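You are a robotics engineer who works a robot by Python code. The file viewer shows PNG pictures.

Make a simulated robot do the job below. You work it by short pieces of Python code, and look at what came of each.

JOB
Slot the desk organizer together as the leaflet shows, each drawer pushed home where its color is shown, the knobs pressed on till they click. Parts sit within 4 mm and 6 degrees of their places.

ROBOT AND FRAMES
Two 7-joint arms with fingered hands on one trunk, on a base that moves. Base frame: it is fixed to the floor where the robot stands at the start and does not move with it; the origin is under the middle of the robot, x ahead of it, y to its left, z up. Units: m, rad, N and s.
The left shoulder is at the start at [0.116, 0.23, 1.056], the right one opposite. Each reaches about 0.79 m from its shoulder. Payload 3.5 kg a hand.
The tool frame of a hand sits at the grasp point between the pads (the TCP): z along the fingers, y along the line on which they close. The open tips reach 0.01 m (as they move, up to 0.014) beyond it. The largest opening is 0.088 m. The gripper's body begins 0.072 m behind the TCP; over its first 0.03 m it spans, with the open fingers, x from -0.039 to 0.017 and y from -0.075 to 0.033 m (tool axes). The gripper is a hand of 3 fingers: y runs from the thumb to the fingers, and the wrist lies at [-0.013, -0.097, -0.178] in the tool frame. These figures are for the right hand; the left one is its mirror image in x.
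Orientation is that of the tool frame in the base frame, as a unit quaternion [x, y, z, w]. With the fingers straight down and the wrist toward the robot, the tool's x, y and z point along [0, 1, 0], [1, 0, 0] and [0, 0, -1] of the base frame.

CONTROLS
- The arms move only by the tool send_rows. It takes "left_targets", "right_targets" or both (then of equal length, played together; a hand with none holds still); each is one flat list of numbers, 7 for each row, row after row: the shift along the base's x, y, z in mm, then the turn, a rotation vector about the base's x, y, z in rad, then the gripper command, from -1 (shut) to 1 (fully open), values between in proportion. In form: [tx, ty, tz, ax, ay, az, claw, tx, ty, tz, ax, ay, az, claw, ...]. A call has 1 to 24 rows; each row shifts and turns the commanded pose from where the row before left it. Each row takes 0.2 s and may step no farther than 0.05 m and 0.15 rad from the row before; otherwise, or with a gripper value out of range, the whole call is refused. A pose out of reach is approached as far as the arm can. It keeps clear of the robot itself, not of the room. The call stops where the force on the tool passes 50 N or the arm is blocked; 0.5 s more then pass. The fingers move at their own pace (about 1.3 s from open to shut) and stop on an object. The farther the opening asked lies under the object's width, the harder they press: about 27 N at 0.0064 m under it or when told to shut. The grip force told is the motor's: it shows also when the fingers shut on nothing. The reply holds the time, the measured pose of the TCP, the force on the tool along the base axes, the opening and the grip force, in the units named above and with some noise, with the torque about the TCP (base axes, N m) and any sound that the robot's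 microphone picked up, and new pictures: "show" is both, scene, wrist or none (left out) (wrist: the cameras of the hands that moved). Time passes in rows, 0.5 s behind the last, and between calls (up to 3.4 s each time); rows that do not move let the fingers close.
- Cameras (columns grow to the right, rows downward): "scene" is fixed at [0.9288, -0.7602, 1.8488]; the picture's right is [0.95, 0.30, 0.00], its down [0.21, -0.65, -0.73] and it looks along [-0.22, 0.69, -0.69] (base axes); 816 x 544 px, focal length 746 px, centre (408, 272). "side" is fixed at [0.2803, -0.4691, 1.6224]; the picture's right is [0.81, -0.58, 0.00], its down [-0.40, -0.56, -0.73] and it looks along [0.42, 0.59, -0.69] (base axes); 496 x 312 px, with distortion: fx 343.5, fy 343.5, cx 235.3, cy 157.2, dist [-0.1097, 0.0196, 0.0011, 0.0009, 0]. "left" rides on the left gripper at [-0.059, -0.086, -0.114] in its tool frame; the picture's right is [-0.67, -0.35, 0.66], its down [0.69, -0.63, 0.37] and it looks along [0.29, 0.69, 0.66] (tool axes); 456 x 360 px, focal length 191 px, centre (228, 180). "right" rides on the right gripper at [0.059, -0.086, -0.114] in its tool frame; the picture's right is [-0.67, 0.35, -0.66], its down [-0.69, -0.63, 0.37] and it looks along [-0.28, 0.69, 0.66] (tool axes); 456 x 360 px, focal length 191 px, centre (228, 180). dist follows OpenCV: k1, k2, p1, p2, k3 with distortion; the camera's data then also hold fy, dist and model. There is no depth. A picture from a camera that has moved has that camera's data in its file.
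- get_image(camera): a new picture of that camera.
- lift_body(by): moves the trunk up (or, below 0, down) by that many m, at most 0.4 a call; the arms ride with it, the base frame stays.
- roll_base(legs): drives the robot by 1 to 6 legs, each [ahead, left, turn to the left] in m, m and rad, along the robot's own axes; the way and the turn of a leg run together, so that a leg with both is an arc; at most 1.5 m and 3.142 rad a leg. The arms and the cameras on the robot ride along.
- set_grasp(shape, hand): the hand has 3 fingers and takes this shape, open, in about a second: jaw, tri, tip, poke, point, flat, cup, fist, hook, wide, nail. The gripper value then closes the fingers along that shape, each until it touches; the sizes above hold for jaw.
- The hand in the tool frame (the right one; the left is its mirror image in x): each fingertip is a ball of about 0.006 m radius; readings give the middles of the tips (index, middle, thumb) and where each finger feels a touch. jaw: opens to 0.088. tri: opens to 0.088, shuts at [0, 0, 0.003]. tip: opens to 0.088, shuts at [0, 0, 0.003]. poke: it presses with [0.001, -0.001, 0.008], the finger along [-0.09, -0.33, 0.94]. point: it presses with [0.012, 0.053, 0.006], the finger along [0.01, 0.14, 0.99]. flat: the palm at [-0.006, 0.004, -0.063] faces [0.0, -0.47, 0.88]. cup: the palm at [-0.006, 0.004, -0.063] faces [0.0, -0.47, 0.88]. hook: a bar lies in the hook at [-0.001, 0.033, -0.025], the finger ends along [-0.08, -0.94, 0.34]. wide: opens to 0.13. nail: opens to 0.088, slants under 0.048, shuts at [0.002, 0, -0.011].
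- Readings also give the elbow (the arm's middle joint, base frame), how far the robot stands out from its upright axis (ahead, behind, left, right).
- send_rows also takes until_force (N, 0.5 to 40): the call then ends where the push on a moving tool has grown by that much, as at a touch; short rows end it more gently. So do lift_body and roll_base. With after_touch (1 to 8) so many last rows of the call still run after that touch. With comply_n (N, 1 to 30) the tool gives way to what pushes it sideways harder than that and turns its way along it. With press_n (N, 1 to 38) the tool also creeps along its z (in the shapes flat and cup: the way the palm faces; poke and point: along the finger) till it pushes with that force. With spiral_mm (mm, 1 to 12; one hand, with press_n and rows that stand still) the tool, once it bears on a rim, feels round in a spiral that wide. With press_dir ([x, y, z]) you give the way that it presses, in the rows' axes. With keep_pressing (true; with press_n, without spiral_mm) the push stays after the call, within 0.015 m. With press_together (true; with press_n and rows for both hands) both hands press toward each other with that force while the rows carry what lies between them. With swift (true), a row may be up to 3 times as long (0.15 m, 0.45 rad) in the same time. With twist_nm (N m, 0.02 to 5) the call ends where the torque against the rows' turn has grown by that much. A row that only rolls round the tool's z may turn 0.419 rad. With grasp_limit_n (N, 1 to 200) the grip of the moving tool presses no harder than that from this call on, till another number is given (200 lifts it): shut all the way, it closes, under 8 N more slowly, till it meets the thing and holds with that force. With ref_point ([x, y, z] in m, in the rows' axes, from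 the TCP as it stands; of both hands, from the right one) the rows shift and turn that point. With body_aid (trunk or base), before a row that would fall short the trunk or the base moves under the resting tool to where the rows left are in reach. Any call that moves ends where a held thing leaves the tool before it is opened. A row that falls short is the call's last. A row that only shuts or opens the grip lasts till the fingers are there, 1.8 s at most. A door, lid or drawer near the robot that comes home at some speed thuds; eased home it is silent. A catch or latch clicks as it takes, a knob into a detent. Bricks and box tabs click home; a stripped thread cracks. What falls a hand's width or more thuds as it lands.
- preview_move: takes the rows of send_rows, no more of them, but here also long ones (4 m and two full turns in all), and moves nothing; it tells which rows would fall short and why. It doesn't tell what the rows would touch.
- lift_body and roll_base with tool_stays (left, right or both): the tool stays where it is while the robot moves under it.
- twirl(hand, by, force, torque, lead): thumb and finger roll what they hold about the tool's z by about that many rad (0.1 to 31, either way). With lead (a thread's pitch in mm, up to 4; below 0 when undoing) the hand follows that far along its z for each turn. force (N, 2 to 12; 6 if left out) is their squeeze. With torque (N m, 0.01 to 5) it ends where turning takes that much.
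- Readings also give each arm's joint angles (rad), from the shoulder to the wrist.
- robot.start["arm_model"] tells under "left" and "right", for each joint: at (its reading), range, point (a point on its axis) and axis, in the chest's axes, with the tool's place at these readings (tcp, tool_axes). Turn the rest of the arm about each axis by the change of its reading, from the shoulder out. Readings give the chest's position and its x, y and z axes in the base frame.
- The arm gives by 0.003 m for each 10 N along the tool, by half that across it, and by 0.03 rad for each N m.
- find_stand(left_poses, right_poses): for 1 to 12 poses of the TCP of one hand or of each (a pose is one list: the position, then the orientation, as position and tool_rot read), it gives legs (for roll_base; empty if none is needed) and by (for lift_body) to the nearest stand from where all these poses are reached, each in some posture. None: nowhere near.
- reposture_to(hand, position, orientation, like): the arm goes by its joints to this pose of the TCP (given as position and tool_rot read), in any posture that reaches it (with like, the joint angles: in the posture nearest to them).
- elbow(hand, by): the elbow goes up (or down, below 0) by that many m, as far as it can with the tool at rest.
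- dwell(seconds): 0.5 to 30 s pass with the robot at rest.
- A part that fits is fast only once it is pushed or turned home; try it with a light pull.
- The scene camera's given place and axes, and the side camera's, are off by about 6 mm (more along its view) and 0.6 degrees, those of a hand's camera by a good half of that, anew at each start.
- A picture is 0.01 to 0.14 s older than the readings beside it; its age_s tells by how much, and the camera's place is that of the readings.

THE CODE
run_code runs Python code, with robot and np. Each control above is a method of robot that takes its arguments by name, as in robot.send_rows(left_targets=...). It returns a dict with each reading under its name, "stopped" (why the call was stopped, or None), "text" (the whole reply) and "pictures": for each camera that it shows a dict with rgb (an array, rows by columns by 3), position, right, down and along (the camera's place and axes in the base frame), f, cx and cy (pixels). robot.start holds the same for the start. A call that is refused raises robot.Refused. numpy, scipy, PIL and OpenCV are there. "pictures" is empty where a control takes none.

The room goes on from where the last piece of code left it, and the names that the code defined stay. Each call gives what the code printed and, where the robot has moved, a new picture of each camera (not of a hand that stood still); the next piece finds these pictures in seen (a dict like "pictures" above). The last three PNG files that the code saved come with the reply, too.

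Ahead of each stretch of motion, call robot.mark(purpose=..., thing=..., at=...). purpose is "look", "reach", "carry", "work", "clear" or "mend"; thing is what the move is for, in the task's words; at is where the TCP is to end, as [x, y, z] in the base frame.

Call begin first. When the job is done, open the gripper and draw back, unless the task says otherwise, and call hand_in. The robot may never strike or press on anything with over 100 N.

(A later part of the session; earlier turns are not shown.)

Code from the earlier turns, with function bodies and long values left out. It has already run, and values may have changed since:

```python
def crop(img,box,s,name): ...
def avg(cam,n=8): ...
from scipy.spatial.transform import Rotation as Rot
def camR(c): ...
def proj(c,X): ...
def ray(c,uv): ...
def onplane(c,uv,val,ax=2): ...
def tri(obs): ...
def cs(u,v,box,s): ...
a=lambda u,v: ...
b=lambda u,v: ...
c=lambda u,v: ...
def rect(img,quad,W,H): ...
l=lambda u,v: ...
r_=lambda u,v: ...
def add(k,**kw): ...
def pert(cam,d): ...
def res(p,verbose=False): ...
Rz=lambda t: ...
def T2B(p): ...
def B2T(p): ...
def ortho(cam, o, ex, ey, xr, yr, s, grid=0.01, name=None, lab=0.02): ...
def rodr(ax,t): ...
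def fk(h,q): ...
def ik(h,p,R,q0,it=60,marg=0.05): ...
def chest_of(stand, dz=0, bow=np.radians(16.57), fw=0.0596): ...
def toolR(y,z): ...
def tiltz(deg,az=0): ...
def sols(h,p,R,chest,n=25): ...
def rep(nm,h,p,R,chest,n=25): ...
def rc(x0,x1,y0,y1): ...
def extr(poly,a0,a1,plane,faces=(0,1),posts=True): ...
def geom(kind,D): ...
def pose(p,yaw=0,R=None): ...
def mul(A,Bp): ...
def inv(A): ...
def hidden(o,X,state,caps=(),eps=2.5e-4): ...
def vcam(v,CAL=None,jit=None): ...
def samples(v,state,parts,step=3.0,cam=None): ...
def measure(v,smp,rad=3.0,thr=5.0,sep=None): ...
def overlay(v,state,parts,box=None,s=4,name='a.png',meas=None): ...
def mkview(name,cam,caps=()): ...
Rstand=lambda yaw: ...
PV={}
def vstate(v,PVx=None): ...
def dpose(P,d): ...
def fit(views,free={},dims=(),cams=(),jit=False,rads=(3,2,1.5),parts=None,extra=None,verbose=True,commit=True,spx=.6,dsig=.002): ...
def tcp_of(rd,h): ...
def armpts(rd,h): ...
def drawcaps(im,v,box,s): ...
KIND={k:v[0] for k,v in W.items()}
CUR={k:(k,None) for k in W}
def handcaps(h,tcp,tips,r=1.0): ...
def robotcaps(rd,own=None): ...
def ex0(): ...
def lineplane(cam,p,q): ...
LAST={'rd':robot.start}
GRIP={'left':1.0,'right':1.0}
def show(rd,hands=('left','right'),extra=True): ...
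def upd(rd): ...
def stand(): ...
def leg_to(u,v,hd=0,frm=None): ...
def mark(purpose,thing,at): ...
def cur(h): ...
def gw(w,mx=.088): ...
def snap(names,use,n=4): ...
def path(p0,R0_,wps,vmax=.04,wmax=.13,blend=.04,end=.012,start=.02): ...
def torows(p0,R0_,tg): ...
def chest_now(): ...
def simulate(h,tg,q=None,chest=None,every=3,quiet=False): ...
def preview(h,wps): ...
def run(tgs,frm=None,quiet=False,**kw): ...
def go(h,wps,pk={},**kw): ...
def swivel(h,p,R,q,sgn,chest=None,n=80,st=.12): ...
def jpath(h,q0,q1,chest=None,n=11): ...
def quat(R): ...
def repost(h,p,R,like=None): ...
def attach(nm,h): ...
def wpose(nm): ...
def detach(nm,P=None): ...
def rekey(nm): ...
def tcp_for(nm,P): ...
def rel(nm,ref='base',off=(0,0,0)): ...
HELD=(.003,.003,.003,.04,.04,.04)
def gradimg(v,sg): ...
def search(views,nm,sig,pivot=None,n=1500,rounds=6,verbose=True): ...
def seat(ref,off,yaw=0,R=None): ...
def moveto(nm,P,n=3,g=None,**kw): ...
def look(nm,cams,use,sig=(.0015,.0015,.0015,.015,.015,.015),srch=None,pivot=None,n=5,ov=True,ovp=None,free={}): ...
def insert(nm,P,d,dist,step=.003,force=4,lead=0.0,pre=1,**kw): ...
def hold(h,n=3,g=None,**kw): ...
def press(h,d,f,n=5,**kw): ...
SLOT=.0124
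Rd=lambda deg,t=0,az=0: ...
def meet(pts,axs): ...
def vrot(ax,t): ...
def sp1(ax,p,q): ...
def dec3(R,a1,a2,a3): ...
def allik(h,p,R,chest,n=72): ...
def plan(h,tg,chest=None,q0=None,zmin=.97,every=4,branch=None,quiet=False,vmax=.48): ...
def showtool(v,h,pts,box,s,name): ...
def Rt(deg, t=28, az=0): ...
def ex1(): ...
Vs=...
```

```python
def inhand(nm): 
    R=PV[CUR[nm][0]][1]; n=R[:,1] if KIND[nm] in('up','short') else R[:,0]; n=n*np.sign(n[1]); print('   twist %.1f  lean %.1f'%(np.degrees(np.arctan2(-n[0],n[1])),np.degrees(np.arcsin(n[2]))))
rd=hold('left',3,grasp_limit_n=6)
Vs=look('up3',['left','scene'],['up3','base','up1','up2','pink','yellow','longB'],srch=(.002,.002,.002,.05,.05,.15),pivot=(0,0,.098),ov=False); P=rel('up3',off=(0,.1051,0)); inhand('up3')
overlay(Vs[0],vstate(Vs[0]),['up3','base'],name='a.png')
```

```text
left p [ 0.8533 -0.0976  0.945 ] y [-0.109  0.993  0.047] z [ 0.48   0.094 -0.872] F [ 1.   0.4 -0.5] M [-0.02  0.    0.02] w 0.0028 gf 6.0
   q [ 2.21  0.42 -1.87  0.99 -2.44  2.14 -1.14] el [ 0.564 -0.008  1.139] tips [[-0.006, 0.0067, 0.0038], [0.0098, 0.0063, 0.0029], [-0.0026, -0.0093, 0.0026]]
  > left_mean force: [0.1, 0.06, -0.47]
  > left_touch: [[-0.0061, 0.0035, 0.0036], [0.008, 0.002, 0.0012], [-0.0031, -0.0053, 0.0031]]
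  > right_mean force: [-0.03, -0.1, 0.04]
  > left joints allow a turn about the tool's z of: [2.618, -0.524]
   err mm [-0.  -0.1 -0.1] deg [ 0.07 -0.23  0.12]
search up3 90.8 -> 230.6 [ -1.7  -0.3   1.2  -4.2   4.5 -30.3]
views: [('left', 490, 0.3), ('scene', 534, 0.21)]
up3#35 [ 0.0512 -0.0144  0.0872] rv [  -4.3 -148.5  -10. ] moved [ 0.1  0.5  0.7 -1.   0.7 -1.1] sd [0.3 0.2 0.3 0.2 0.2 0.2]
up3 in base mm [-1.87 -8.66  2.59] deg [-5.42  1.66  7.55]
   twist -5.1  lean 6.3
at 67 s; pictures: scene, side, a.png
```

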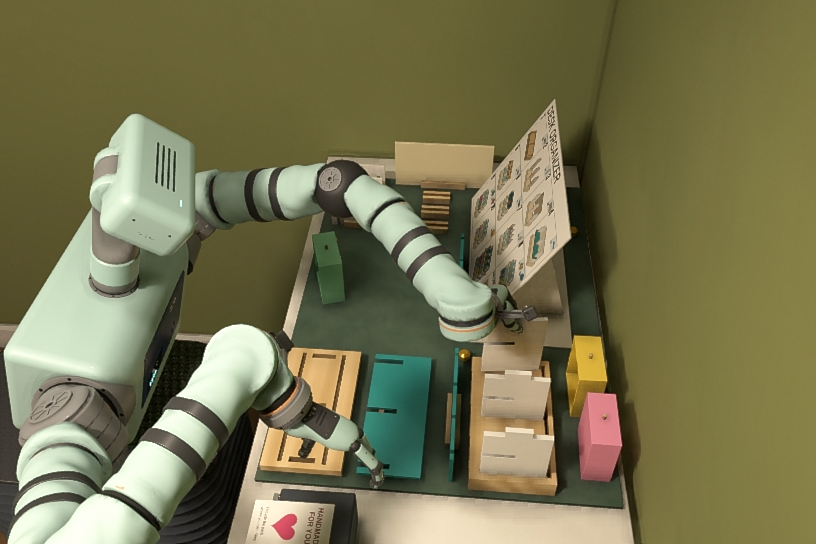

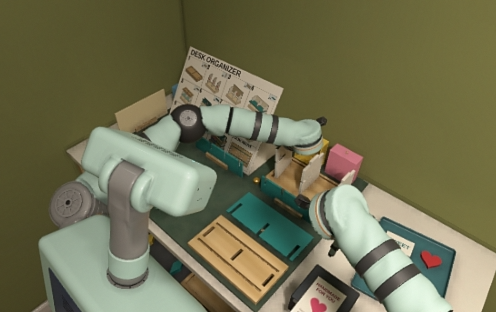

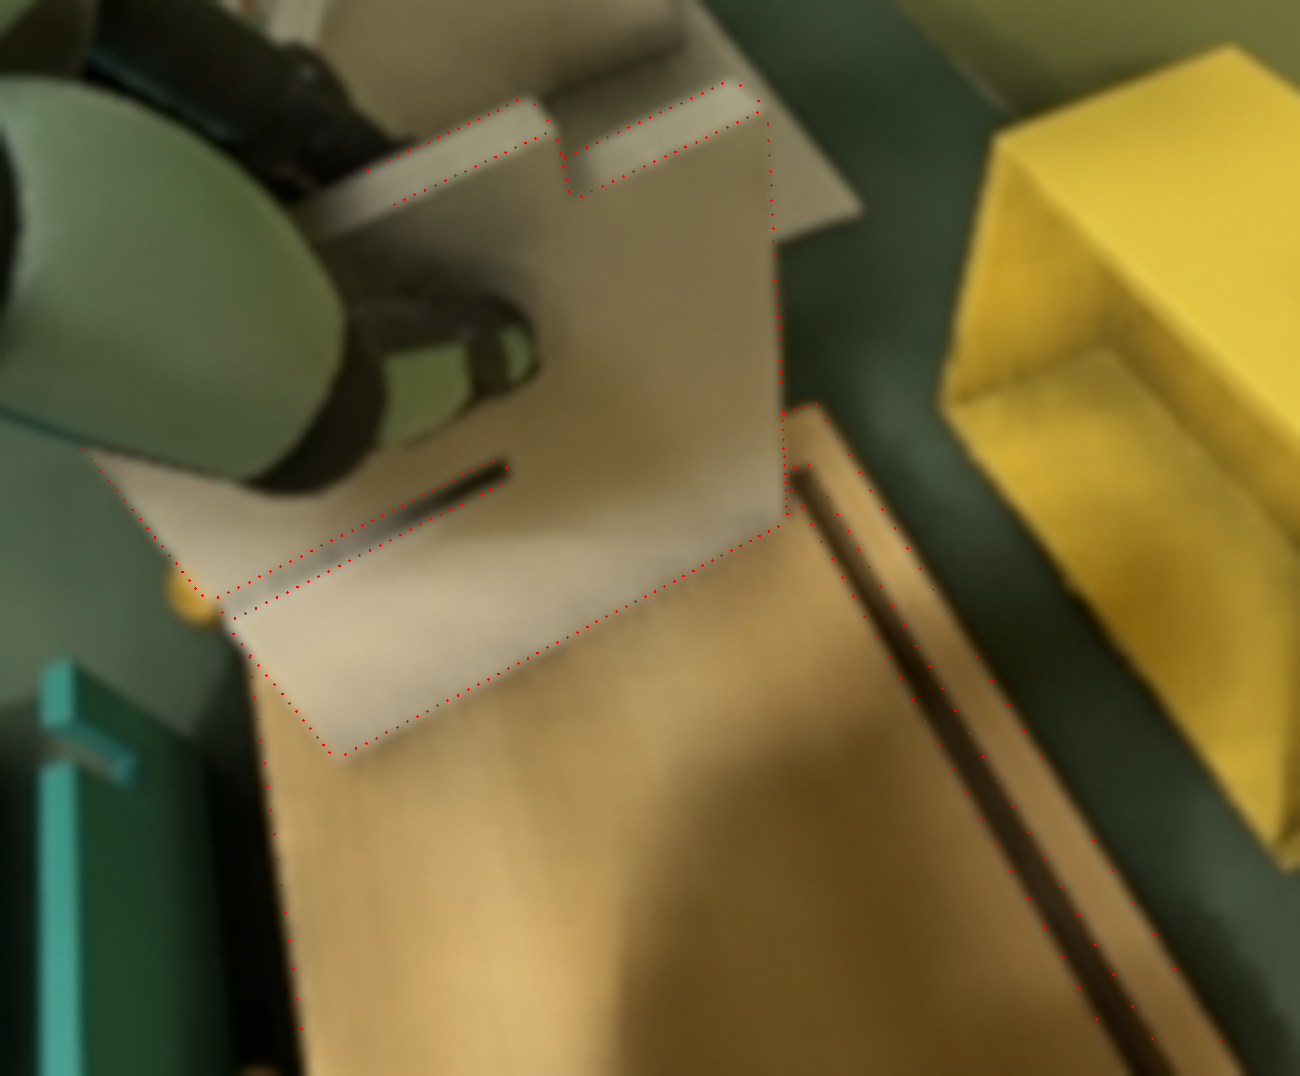

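```python
mark('carry','upright',tcp_for('up3',seat('base',(0,.1051,-SLOT)))[0])
moveto('up3',seat('base',(-.0003,.1051,.0035)),n=3)
Vs=look('up3',['left','scene','right'],['up3','base','up1','up2','pink','yellow','longB'],srch=(.001,.001,.001,.02,.02,.04),pivot=(0,0,.098),ov=False); P=rel('up3',off=(0,.1051,0)); inhand('up3')
overlay(Vs[0],vstate(Vs[0]),['up3','base'],name='a.png')
```

```text
left p [ 0.8516 -0.0997  0.946 ] y [0.026 0.991 0.131] z [ 0.516  0.099 -0.851] F [-0.6  1.5 -1.1] M [ 0.01 -0.    0.01] w 0.0 gf 6.0
   q [ 2.26  0.46 -1.93  1.14 -2.45  2.05 -1.09] el [ 0.559 -0.002  1.154] tips [[-0.0047, 0.0055, 0.0034], [0.01, 0.0063, 0.0041], [-0.0009, -0.0103, 0.0024]]
  > left_touch: [[-0.0044, 0.0012, 0.0041], [0.0103, 0.0023, 0.0031], [-0.0006, -0.0057, 0.0031]]
  > left joints allow a turn about the tool's z of: [2.618, -0.873]
   err mm [-0.9 -1.1 -0.4] deg [-0.49  0.19 -0.34]
search up3 293.5 -> 421.4 [ 1.2  1.3  0.3 -2.7 -0.1  4.6]
views: [('left', 495, 0.22), ('scene', 545, 0.19), ('right', 350, 0.21)]
up3#36 [ 0.0527 -0.0059  0.088 ] rv [   1.2 -148.7   -4.8] moved [-0.4 -0.7 -0.  -0.   0.1  0.4] sd [0.3 0.2 0.4 0.2 0.2 0.2]
up3 in base mm [-2.21  6.66  2.76] deg [ 4.38  0.44 -3.2 ]
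   twist -0.1  lean 3.6
at 68 s; pictures: scene, left, side, a.png
```

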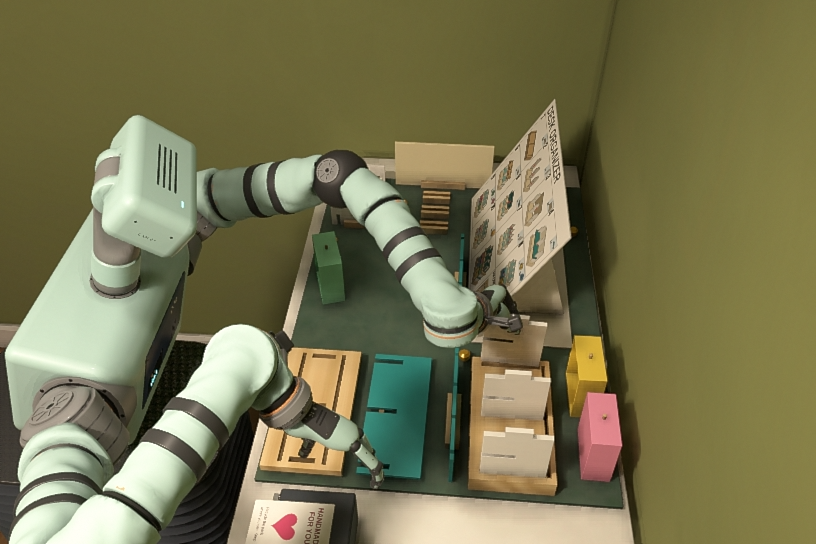

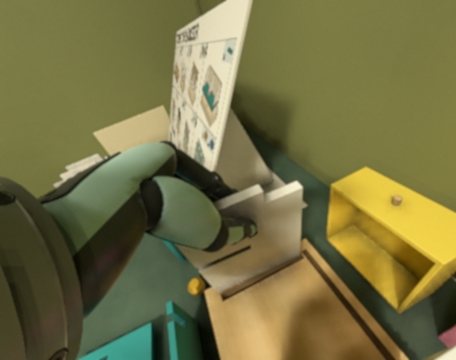

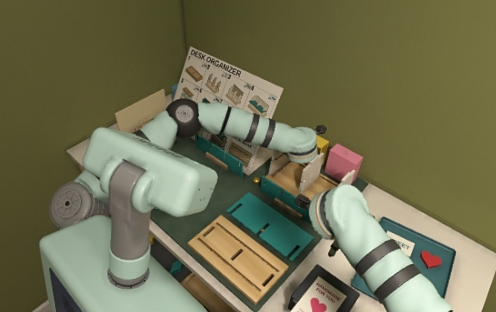

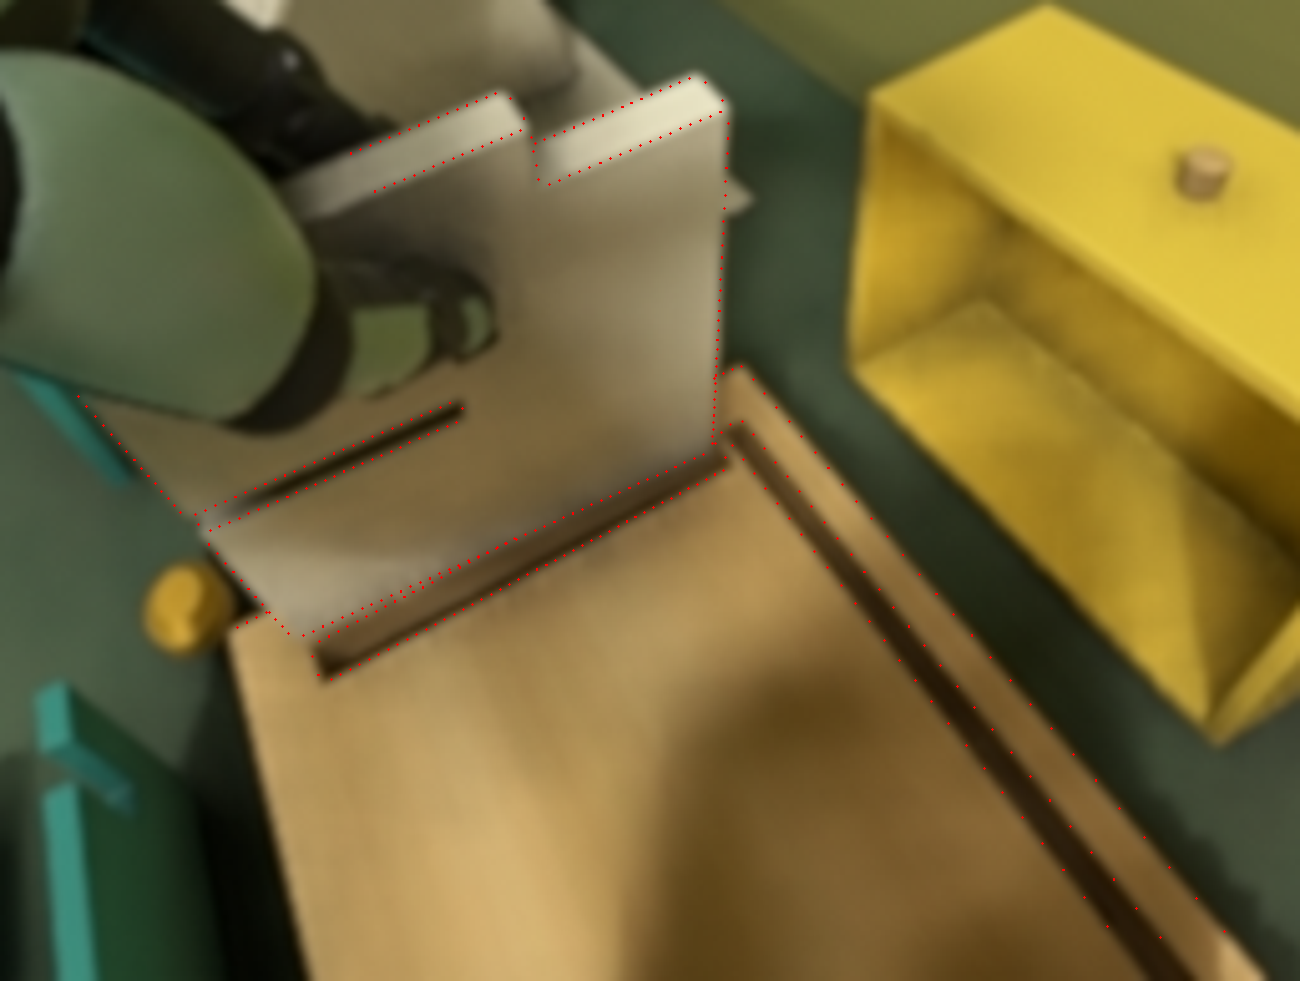

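```python
for i in range(2):
    rd=upd(robot.dwell(seconds=.8)); print(rd['left_fingertips'],rd['left_grip_width'],rd['left_gripper_force'])
    Vs=look('up3',['left','scene'],['up3','base','up1','up2','pink','yellow','longB'],srch=(.001,.001,.001,.02,.02,.04),pivot=(0,0,.098),ov=False); P=rel('up3',off=(0,.1051,0)); inhand('up3')
```

```text
[[-0.0047, 0.0055, 0.0034], [0.01, 0.0063, 0.0041], [-0.0009, -0.0103, 0.0024]] 0.0 6.2
search up3 326.3 -> 394.1 [ 0.8  0.5 -1.  -0.3 -0.5  1.9]
views: [('left', 501, 0.22), ('scene', 548, 0.2)]
up3#37 [ 0.0526 -0.0038  0.0883] rv [   3.6 -149.    -3.7] moved [-0.2 -0.6  0.7  0.   0.1 -0. ] sd [0.3 0.2 0.3 0.2 0.2 0.2]
up3 in base mm [-1.99  8.59  2.77] deg [ 5.62  0.15 -4.73]
   twist 1.9  lean 3.3
[[-0.0054, 0.0047, 0.0033], [0.01, 0.0063, 0.0041], [0.0007, -0.0094, 0.0032]] 0.0 5.8
search up3 219.9 -> 375.8 [ 1.1  0.6 -0.3 -0.3  0.9  4.5]
views: [('left', 501, 0.23), ('scene', 559, 0.2)]
up3#38 [0.0546 0.0004 0.0877] rv [   9.9 -148.1   -2. ] moved [-0.5 -0.8  0.5  0.3 -0.2  0.4] sd [0.3 0.3 0.4 0.2 0.2 0.2]
up3 in base mm [-3.83 12.86  2.83] deg [ 8.08  1.17 -8.85]
   twist 6.7  lean 3.4
at 70 s; pictures: scene, side
```

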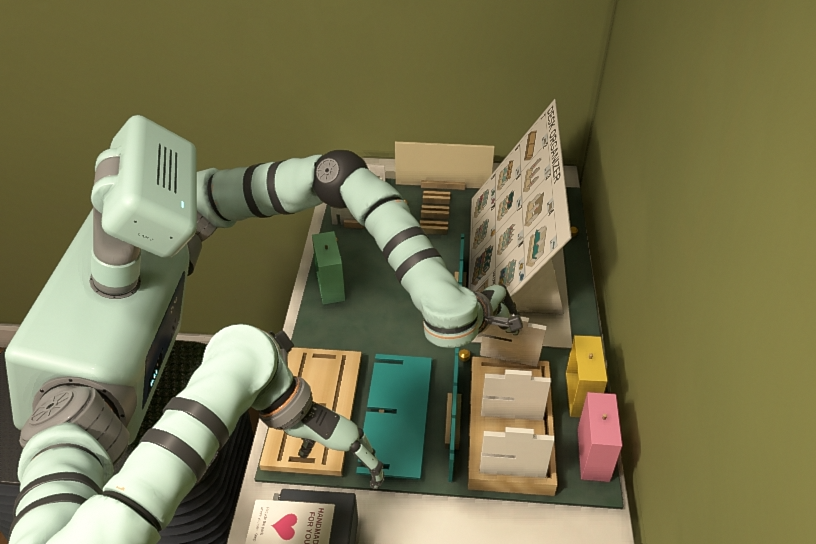

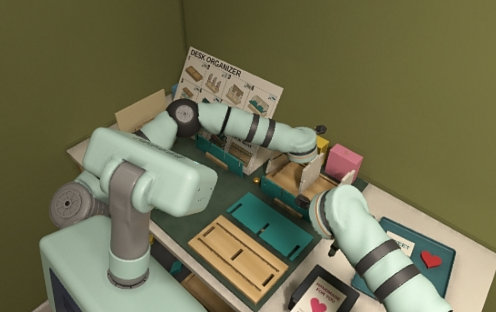

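```python
mark('mend','upright',cur('left')[0])
rd=hold('left',3,g=gw(.0038),grasp_limit_n=200)
for i in range(3):
    if i: rd=upd(robot.dwell(seconds=.8)); print(rd['left_fingertips'],rd['left_grip_width'],rd['left_gripper_force'])
    Vs=look('up3',['left','scene'],['up3','base','up1','up2','pink','yellow','longB'],srch=(.001,.001,.001,.03,.03,.08),pivot=(0,0,.098),ov=False); P=rel('up3',off=(0,.1051,0)); inhand('up3')
overlay(Vs[0],vstate(Vs[0]),['up3','base'],name='a.png')
```

```text
left p [ 0.8516 -0.0997  0.9459] y [0.026 0.991 0.131] z [ 0.516  0.099 -0.851] F [ 0.  -0.3 -0.6] M [-0.01  0.03  0.  ] w 0.0049 gf 0.1
   q [ 2.26  0.46 -1.93  1.14 -2.45  2.05 -1.09] el [ 0.559 -0.002  1.154] tips [[-0.0054, 0.0089, 0.0036], [0.0097, 0.0097, 0.0041], [0.0, -0.0092, 0.0021]]
  > left_mean force: [-0.19, 0.16, -0.14]
  > left_touch: [-, [0.0087, 0.0034, 0.0047], [0.0004, -0.0046, 0.0028]]
  > right_mean force: [0.01, -0.28, -0.26]
  > left joints allow a turn about the tool's z of: [2.618, -0.873]
   err mm [0.  0.1 0. ] deg [0. 0. 0.]
search up3 161.6 -> 345.4 [ 1.7  2.3  0.3 -5.6 -0.4 -6.9]
views: [('left', 515, 0.22), ('scene', 572, 0.2)]
up3#39 [0.0557 0.0039 0.0888] rv [  -0.9 -148.9    2.6] moved [-0.2 -0.7  0.7  0.2 -0.3  0.1] sd [0.3 0.3 0.4 0.2 0.2 0.2]
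up3 in base mm [-4.12 16.72  1.75] deg [ 9.21 -0.02 -0.26]
   twist -0.1  lean -2.0
[[-0.0057, 0.0089, 0.0033], [0.0093, 0.0082, 0.0025], [-0.0002, -0.0069, 0.0019]] 0.0062 12.0
search up3 176.4 -> 369.4 [ 0.7  1.3 -1.3  4.1 -0.  -4.3]
views: [('left', 483, 0.23), ('scene', 541, 0.19)]
up3#40 [ 0.0559 -0.0054  0.0878] rv [  -4.8 -148.7   -4.4] moved [-0.3 -0.8  0.5  0.2  0.1  0.1] sd [0.3 0.3 0.4 0.3 0.2 0.2]
up3 in base mm [-5.05  7.3   1.16] deg [3.41 0.13 1.16]
   twist -4.3  lean 2.2
[[-0.0046, 0.0095, 0.003], [0.0095, 0.0081, 0.0037], [-0.0002, -0.0069, 0.0019]] 0.0047 8.8
search up3 358.5 -> 392.1 [ 0.5  1.1  0.4 -0.3 -0.  -0.8]
views: [('left', 491, 0.23), ('scene', 547, 0.19)]
up3#41 [ 0.0558 -0.0056  0.0884] rv [  -5.7 -148.7   -4.5] moved [-0.5 -1.   0.1  0.1 -0.   0.2] sd [0.3 0.3 0.4 0.3 0.2 0.2]
up3 in base mm [-4.79  7.13  1.01] deg [3.2  0.02 1.8 ]
   twist -5.0  lean 2.0
at 73 s; pictures: scene, left, side, a.png
```

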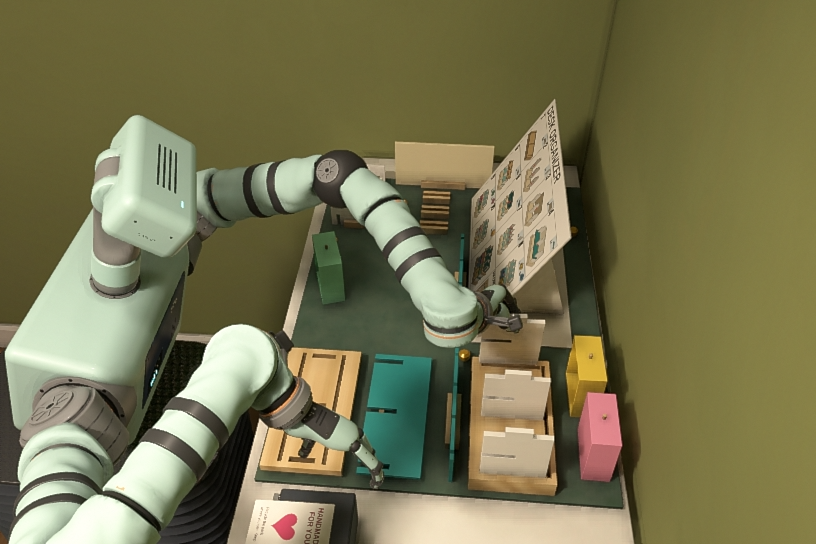

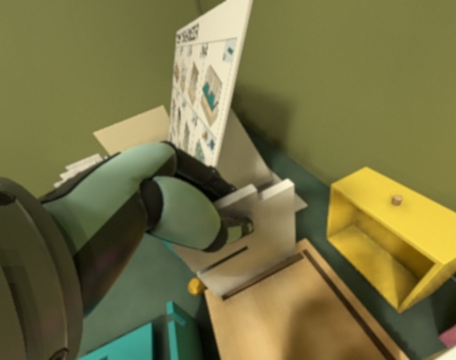

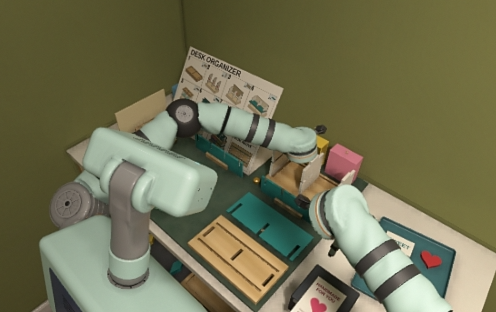

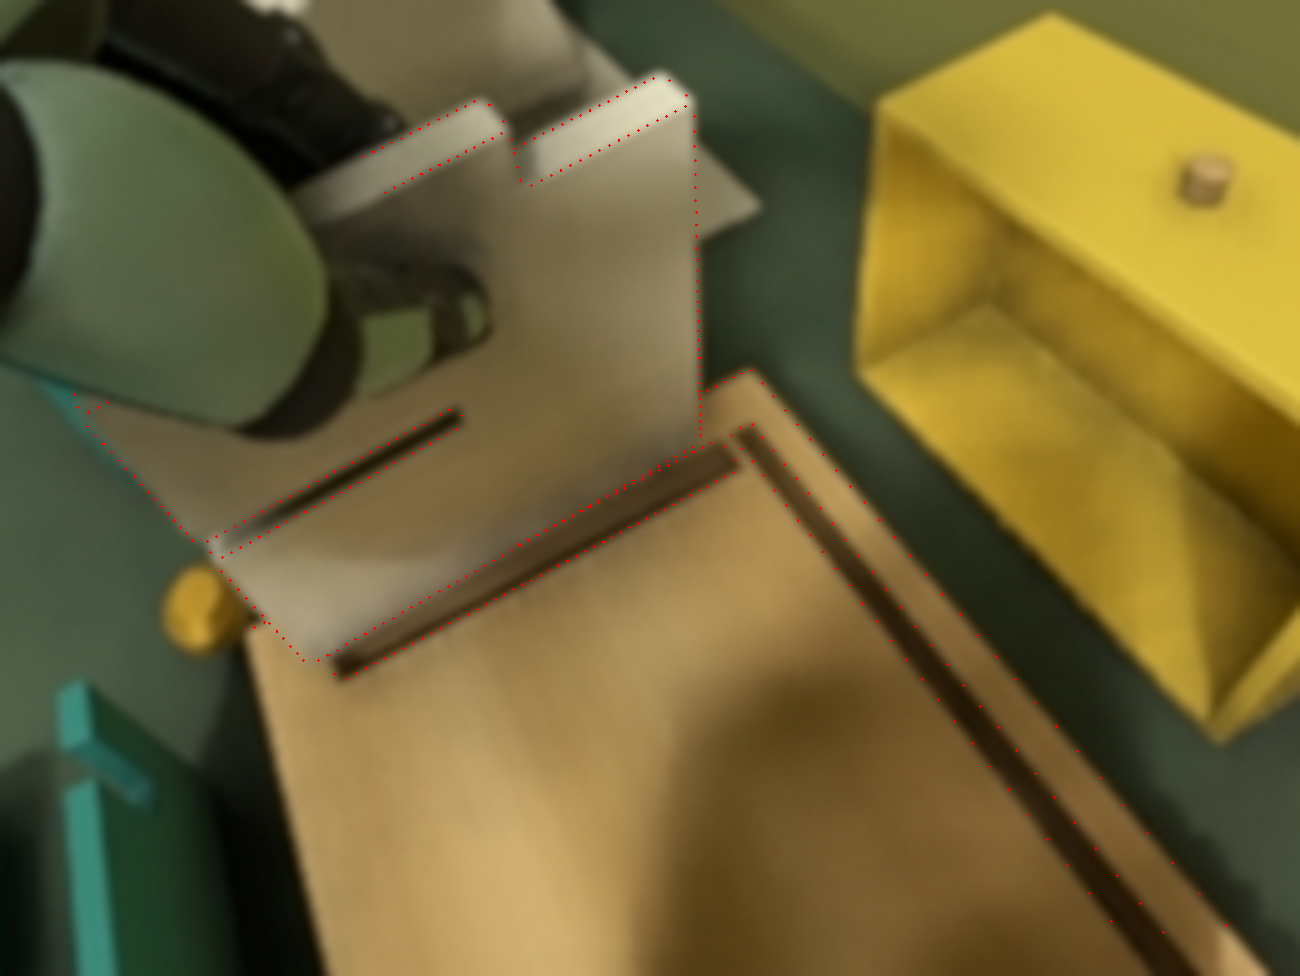

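```python
mark('carry','upright',tcp_for('up3',seat('base',(0,.1051,-SLOT)))[0])
p0,R0_=cur('left'); p1,R1=tcp_for('up3',seat('base',(-.0003,.1051,.003)))
rd=run({'left':[(p0+[0,0,.002],R0_,GRIP['left']),(p1,R1,GRIP['left'])]})
Vs=look('up3',['left','scene'],['up3','base','up1','up2','pink','yellow','longB'],srch=(.001,.001,.001,.015,.015,.03),pivot=(0,0,.098),ov=False); P=rel('up3',off=(0,.1051,0)); inhand('up3')
overlay(Vs[0],vstate(Vs[0]),['up3','base'],name='a.png')
if abs(P[0][1]-.1051)<.003 and Rot.from_matrix(P[1]).magnitude()<.035:
    rd=insert('up3',seat('base',(-.0003,.1051,0)),(0,0,-1),.019,force=4); rel('up3',off=(0,.1051,0))
```

```text
left p [ 0.8563 -0.1004  0.9483] y [0.055 0.995 0.079] z [ 0.519  0.039 -0.854] F [-0.2 -0.2 -1.9] M [ 0.03 -0.02  0.01] w 0.0064 gf 11.5
   q [ 2.25  0.5  -1.88  1.16 -2.45  2.   -1.07] el [0.56  0.01  1.152] tips [[-0.0045, 0.0095, 0.0027], [0.0085, 0.0081, 0.0021], [-0.0002, -0.0069, 0.0019]]
  > left_touch: [[-0.0047, 0.0052, 0.0019], [0.0084, 0.004, 0.0034], [0.0009, -0.0034, 0.0024]]
  > left joints allow a turn about the tool's z of: [4.189, -0.873]
   err mm [ 0.5  0.8 -0.1] deg [ 0.18 -0.04  0.11]
search up3 388.5 -> 439.8 [-0.  -0.8  0.2 -0.7  0.2 -1.2]
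views: [('left', 481, 0.26), ('scene', 530, 0.2)]
up3#42 [ 0.0559 -0.0066  0.0884] rv [  -7.6 -148.2   -4.1] moved [-0.1  0.  -0.   0.1  0.2 -0. ] sd [0.3 0.4 0.3 0.3 0.2 0.2]
up3 in base mm [0.17 0.15 2.76] deg [0.07 0.34 1.54]
   twist -6.3  lean 1.4
STOPPED: stopped in row 7 (left hand): the force on the tool changed by as much as was asked; the commanded pose now lies on the row's line, as far along as the tool got
left p [ 0.8558 -0.0991  0.9382] y [0.079 0.994 0.081] z [ 0.522  0.028 -0.852] F [ 0.6 -0.   1.1] M [-0.01  0.    0.02] w 0.006 gf 9.4
   q [ 2.23  0.51 -1.88  1.19 -2.46  1.98 -1.05] el [0.564 0.016 1.15 ] tips [[-0.0051, 0.0091, 0.0041], [0.0108, 0.007, 0.0028], [0.0, -0.0075, 0.0022]]
  > left_touch: [[-0.0061, 0.005, 0.0023], [0.0088, 0.0037, 0.0026], [0.0001, -0.0029, 0.0024]]
  > left joints allow a turn about the tool's z of: [1.571, -1.222]
  > stopped in row 7 (left hand): the force on the tool changed by as much as was asked; the commanded pose now lies on the row's line, as far along as the tool got
   err mm [0.7 1.4 8.9] deg [0.19 0.15 0.15]
up3 in base mm [ 0.11  1.74 -7.34] deg [0.19 0.15 0.15]
at 76 s; pictures: scene, left, side, a.png
```

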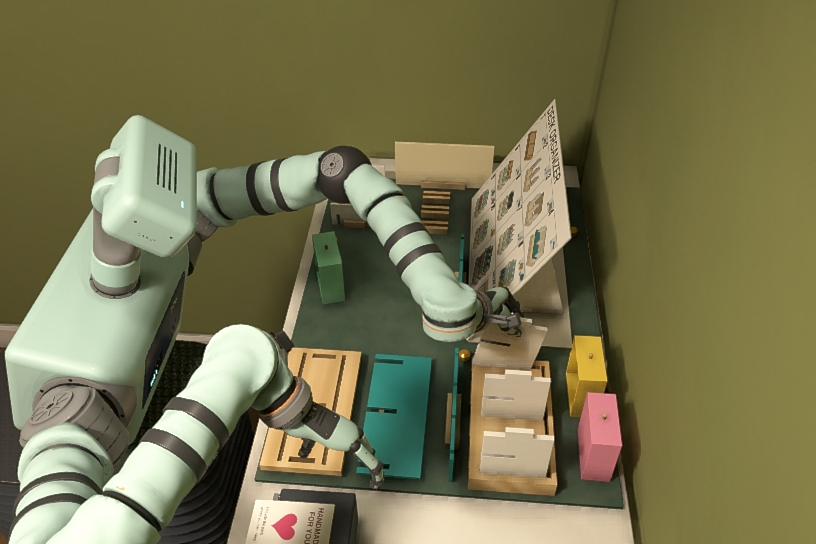

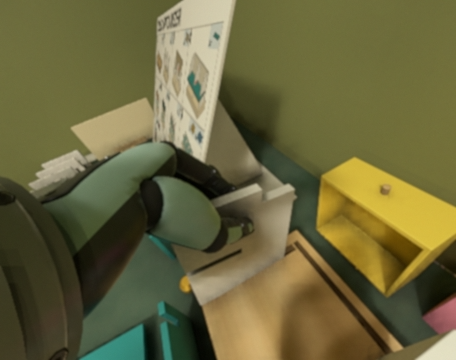

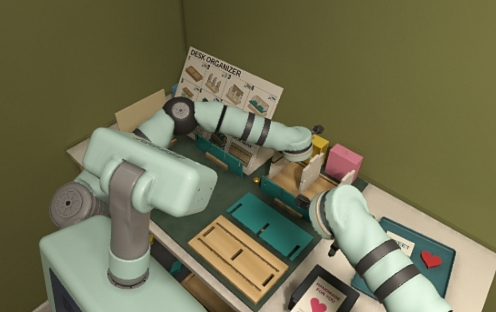

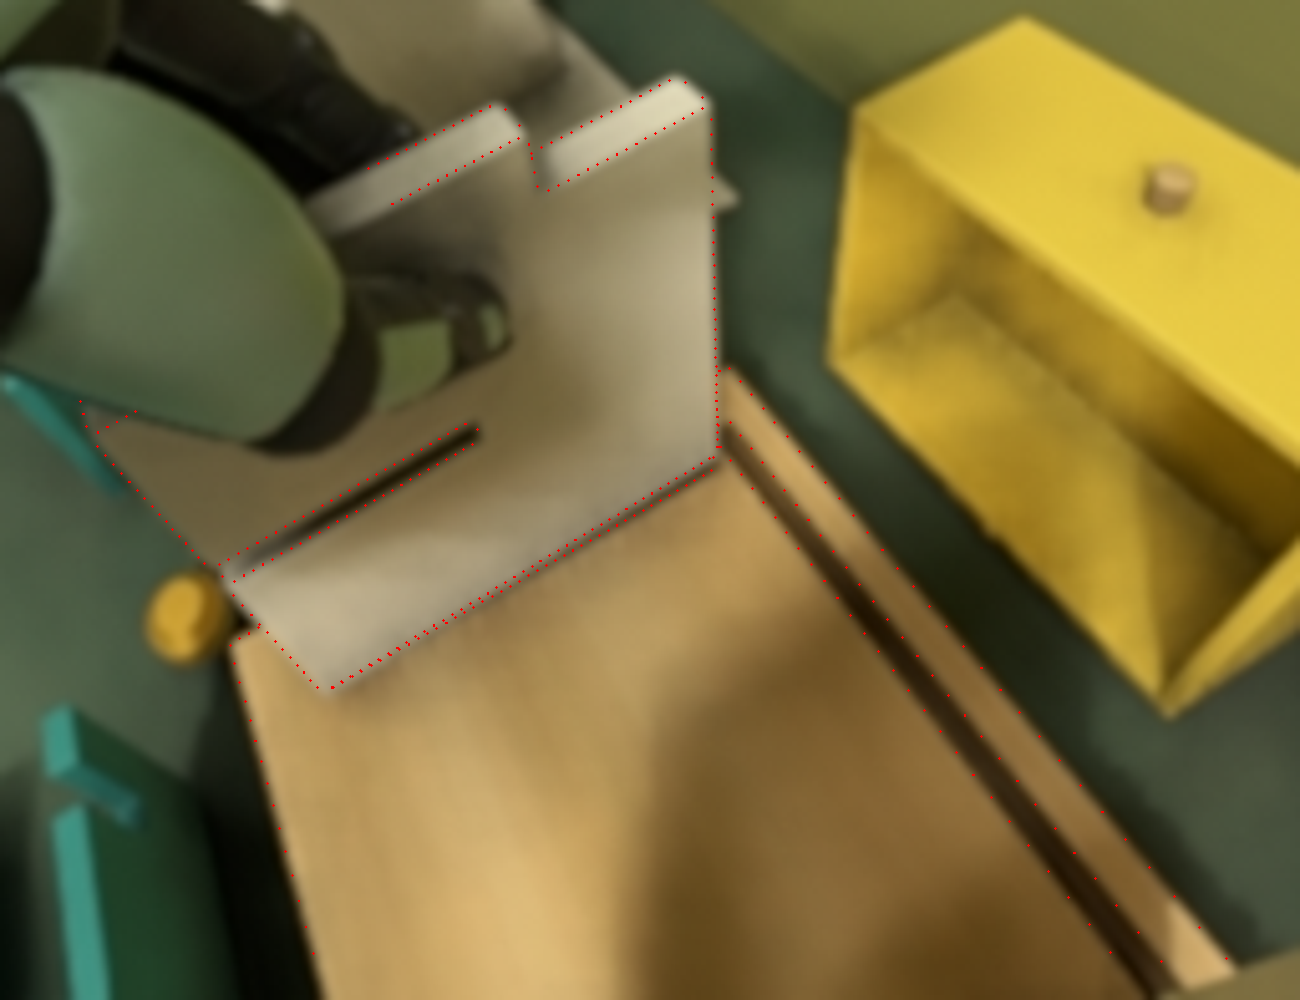

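```python
def corners(nm,ref='base',off=(0,0,0),pts=((-.05,0,0),(.05,0,0))):
    P=mul(inv(wpose(ref)),wpose(nm)); print('   corners',[((P[0]+P[1]@np.array(q)-off)*1e3).round(1) for q in pts])
Vs=look('up3',['left','scene'],['up3','base','up1','up2','pink','yellow','longB'],srch=(.002,.002,.003,.03,.08,.03),pivot=(0,0,.098),ov=True,free={'base':(.001,.001,0,0,0,.005)}); P=rel('up3',off=(0,.1051,0)); inhand('up3'); corners('up3',off=(0,.1051,0))
```

```text
search up3 149.5 -> 327.1 [ 0.4 -1.6 -1.5  1.1  9.5  0.2]
views: [('left', 514, 0.22), ('scene', 539, 0.2)]
up3#43 [ 0.0689 -0.0099  0.0771] rv [  -7.1 -138.6   -4.9] moved [-0.4 -0.4 -0.1  0.2  0.1 -0.2] sd [0.3 0.3 0.3 0.3 0.2 0.2]
base [ 0.854  -0.204   0.8408] rv [ 0.   0.  -0.1] moved [ 0.1 -0.2  0.   0.   0.  -0.1] sd [0.1 0.2 0.  0.  0.  0.1]
up3 in base mm [-17.42  -0.38  -4.68] deg [-0.17  9.83  0.3 ]
   twist -6.5  lean 1.6
   corners [array([-66.7,  -0.6,   3.9]), array([ 31.8,  -0.1, -13.2])]
at 76 s; pictures: a.png, b.png
```

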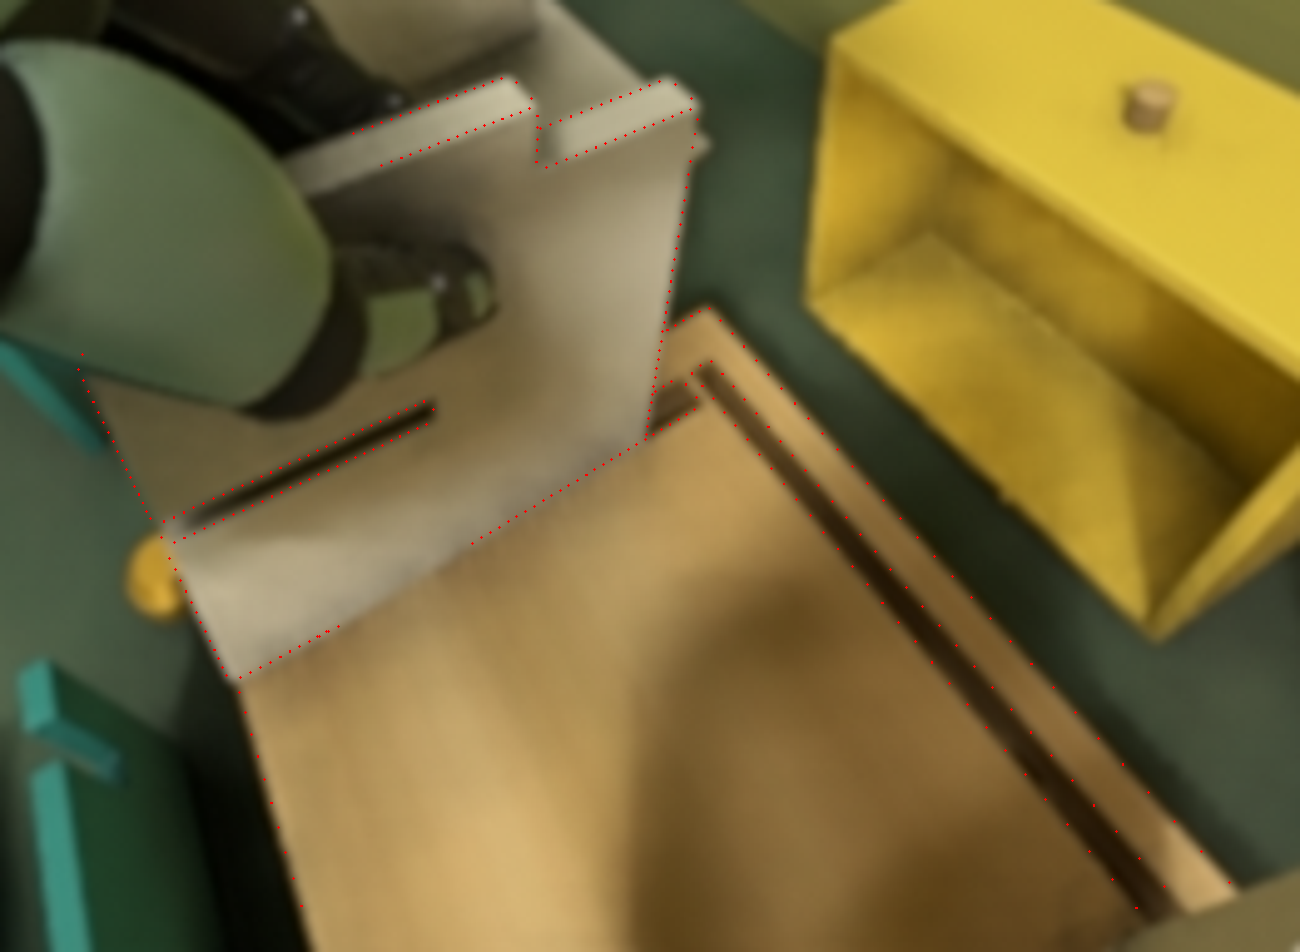

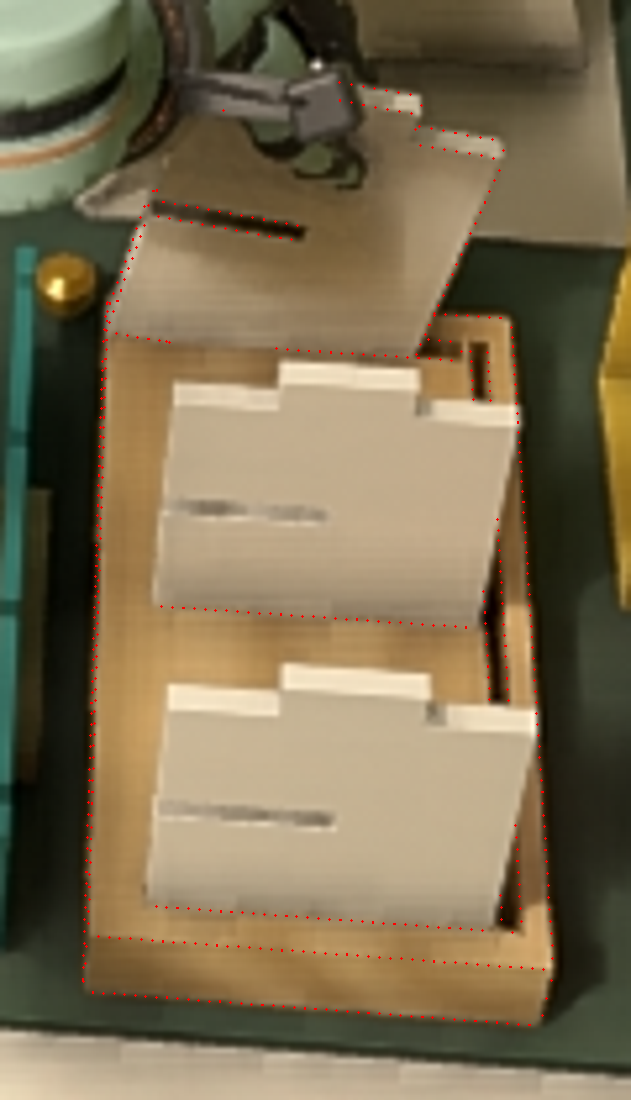

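```python
Ry=lambda d:Rot.from_rotvec([0,np.radians(d),0]).as_matrix()
Rx=lambda d:Rot.from_rotvec([np.radians(d),0,0]).as_matrix()
def about(ref,pt_ref,R,pt_part): return seat(ref,np.array(pt_ref)-R@np.array(pt_part),R=R)
def follow(nm,Ps,g=None,**kw):
    h=CUR[nm][1]; g=GRIP[h] if g is None else g; return run({h:[(*tcp_for(nm,P),g) for P in Ps]},**kw)
mark('mend','upright',tcp_for('up3',seat('base',(0,.1051,-SLOT)))[0])
y=.1051; cpt=(.05,0,0)
Ps=[about('base',(.036,y,-.009),Ry(7.5),cpt),about('base',(.043,y,-.006),Ry(5),cpt),about('base',(.0485,y,-.005),Ry(3.5),cpt),about('base',(.0508,y,-.005),Ry(3),cpt),about('base',(.0508,y,-.005),Ry(1.2),cpt),about('base',(.0505,y,-.005),Ry(0),cpt)]
rd=follow('up3',Ps,until_force=5)
Vs=look('up3',['left','scene'],['up3','base','up1','up2','pink','yellow','longB'],srch=(.001,.001,.002,.015,.04,.015),pivot=(0,0,.098),ov=False); P=rel('up3',off=(0,.1051,0)); corners('up3',off=(0,.1051,0))
```

```text
left p [ 0.8565 -0.0986  0.9396] y [0.071 0.993 0.09 ] z [ 0.664  0.021 -0.748] F [-0.1 -0.2 -0.7] M [-0.03  0.01  0.02] w 0.0053 gf 8.9
   q [ 2.27  0.54 -1.95  1.34 -2.52  1.91 -0.79] el [0.56  0.021 1.155] tips [[-0.0051, 0.0091, 0.0041], [0.0108, 0.007, 0.0028], [0.0, -0.0075, 0.0022]]
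  > left_touch: [[-0.0052, 0.0057, 0.0021], [0.0092, 0.0031, 0.0037], [0.001, -0.0045, 0.0015]]
  > left joints allow a turn about the tool's z of: [1.222, -4.014]
   err mm [ 0.5  0.4 -0. ] deg [-0.35 -0.24 -0.14]
search up3 277.3 -> 345.3 [-0.5  1.1 -0.2 -0.1  0.4  0.3]
views: [('left', 494, 0.23), ('scene', 539, 0.2)]
up3#44 [ 0.0696 -0.009   0.0761] rv [  -6.5 -138.4   -4.3] moved [ 0.6 -0.6 -0.3 -0.2 -0.2  0.4] sd [0.4 0.4 0.4 0.3 0.3 0.2]
up3 in base mm [ 0.32  0.81 -4.66] deg [ 0.32 -0.06 -0.38]
   corners [array([-49.7,   1.1,  -4.7]), array([50.3,  0.5, -4.6])]
at 78 s; pictures: scene, left, side
```

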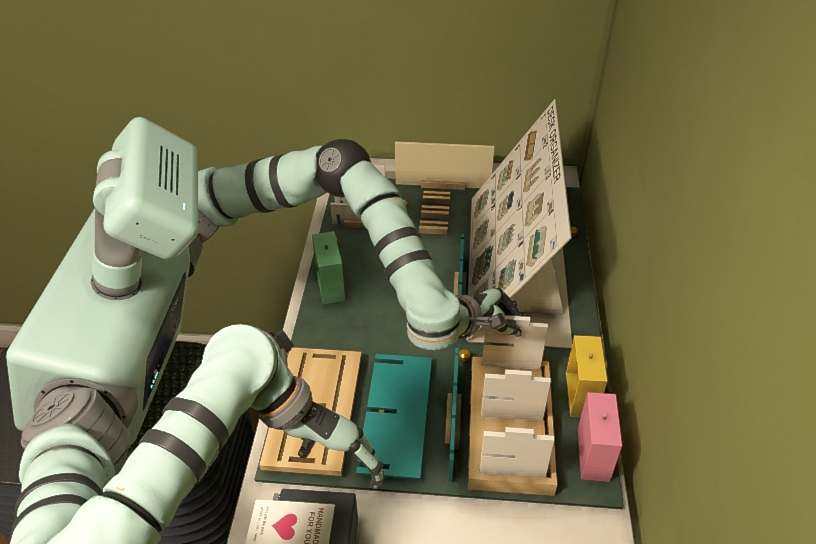

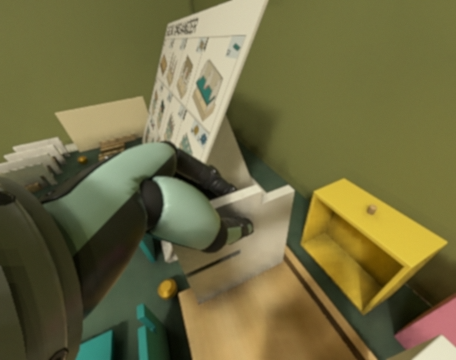

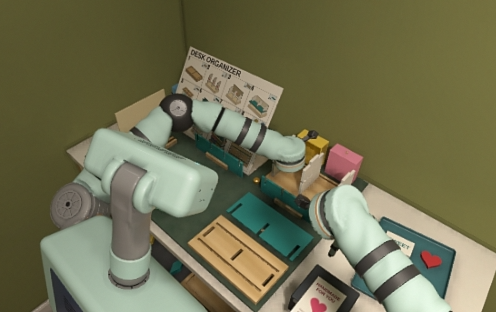

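```python
mark('carry','upright',tcp_for('up3',seat('base',(0,.1051,-SLOT)))[0])
p,R=cur('left'); g=GRIP['left']
rd=run({'left':[(p-[0,0,.003*(i+1)],R,g) for i in range(4)]},until_force=5); P=rel('up3',off=(0,.1051,0))
if P[0][2]<-.011:
    detach('up3',seat('base',(0,.1051,-SLOT)))
    p,R=cur('left'); mark('clear','upright',p+[0,0,.08]); run({'left':[(p,R,gw(.03))]},quiet=True)
    print(LAST['rd']['chest position'],LAST['rd']['chest axes'])
    rd=upd(robot.lift_body(by=.08)); show(rd); print(rd['chest position'],rd['chest axes'],rd['trunk travel left (down, up)'])
```

```text
STOPPED: stopped in row 4 (left hand): the force on the tool changed by as much as was asked; the commanded pose now lies on the row's line, as far along as the tool got
left p [ 0.8547 -0.0998  0.9294] y [0.071 0.993 0.09 ] z [ 0.664  0.021 -0.748] F [ 0.3 -0.3  2.1] M [-0.02 -0.01  0.01] w 0.0054 gf 7.5
   q [ 2.26  0.53 -1.96  1.35 -2.53  1.91 -0.77] el [0.56  0.02  1.152] tips [[-0.0051, 0.0091, 0.0041], [0.0089, 0.0085, 0.0031], [0.0, -0.0075, 0.0022]]
  > left_touch: [[-0.0068, 0.0061, 0.0032], [0.0092, 0.0022, 0.003], [0.0012, -0.0038, 0.0022]]
  > left joints allow a turn about the tool's z of: [1.222, -4.014]
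  > stopped in row 4 (left hand): the force on the tool changed by as much as was asked; the commanded pose now lies on the row's line, as far along as the tool got
   err mm [-1.8 -1.3  1.8] deg [0. 0. 0.]
up3 in base mm [ -1.47  -0.46 -14.86] deg [ 0.32 -0.06 -0.38]
[0.258, -0.1481, 1.0312] [[0.9343, 0.1965, -0.2975], [-0.2055, 0.9787, 0.0011], [0.2914, 0.0601, 0.9547]]
left p [ 0.8567 -0.0992  1.0068] y [0.071 0.993 0.097] z [ 0.658  0.027 -0.752] F [ 0.4 -0.2 -1.3] M [-0.   -0.01 -0.01] w 0.0288 gf 0.0
   q [ 2.16  0.34 -2.17  1.09 -2.21  1.62 -0.72] el [ 0.522 -0.021  1.241] tips [[-0.0059, 0.0206, 0.0029], [0.0089, 0.0203, 0.0045], [0.0009, -0.0209, 0.0031]]
right p [ 0.619  -0.4303  1.1087] y [ 0.966 -0.257  0.001] z [ 0.003  0.007 -1.   ] F [0.4 0.2 0.1] M [ 0.02 -0.01 -0.02] w 0.0875 gf 0.1
   q [ 1.93  1.49 -1.23  2.22 -2.31  1.9  -2.33] el [ 0.389 -0.675  1.252] tips [[0.005, 0.0494, 0.0014], [-0.0087, 0.0498, 0.0022], [0.0002, -0.0497, 0.001]]
[0.2211, -0.1565, 1.1219] [[0.9634, 0.2025, -0.1756], [-0.2055, 0.9787, 0.0013], [0.1721, 0.0349, 0.9845]] [-0.198, 0.257]
at 82 s; pictures: scene, right, left, side
```

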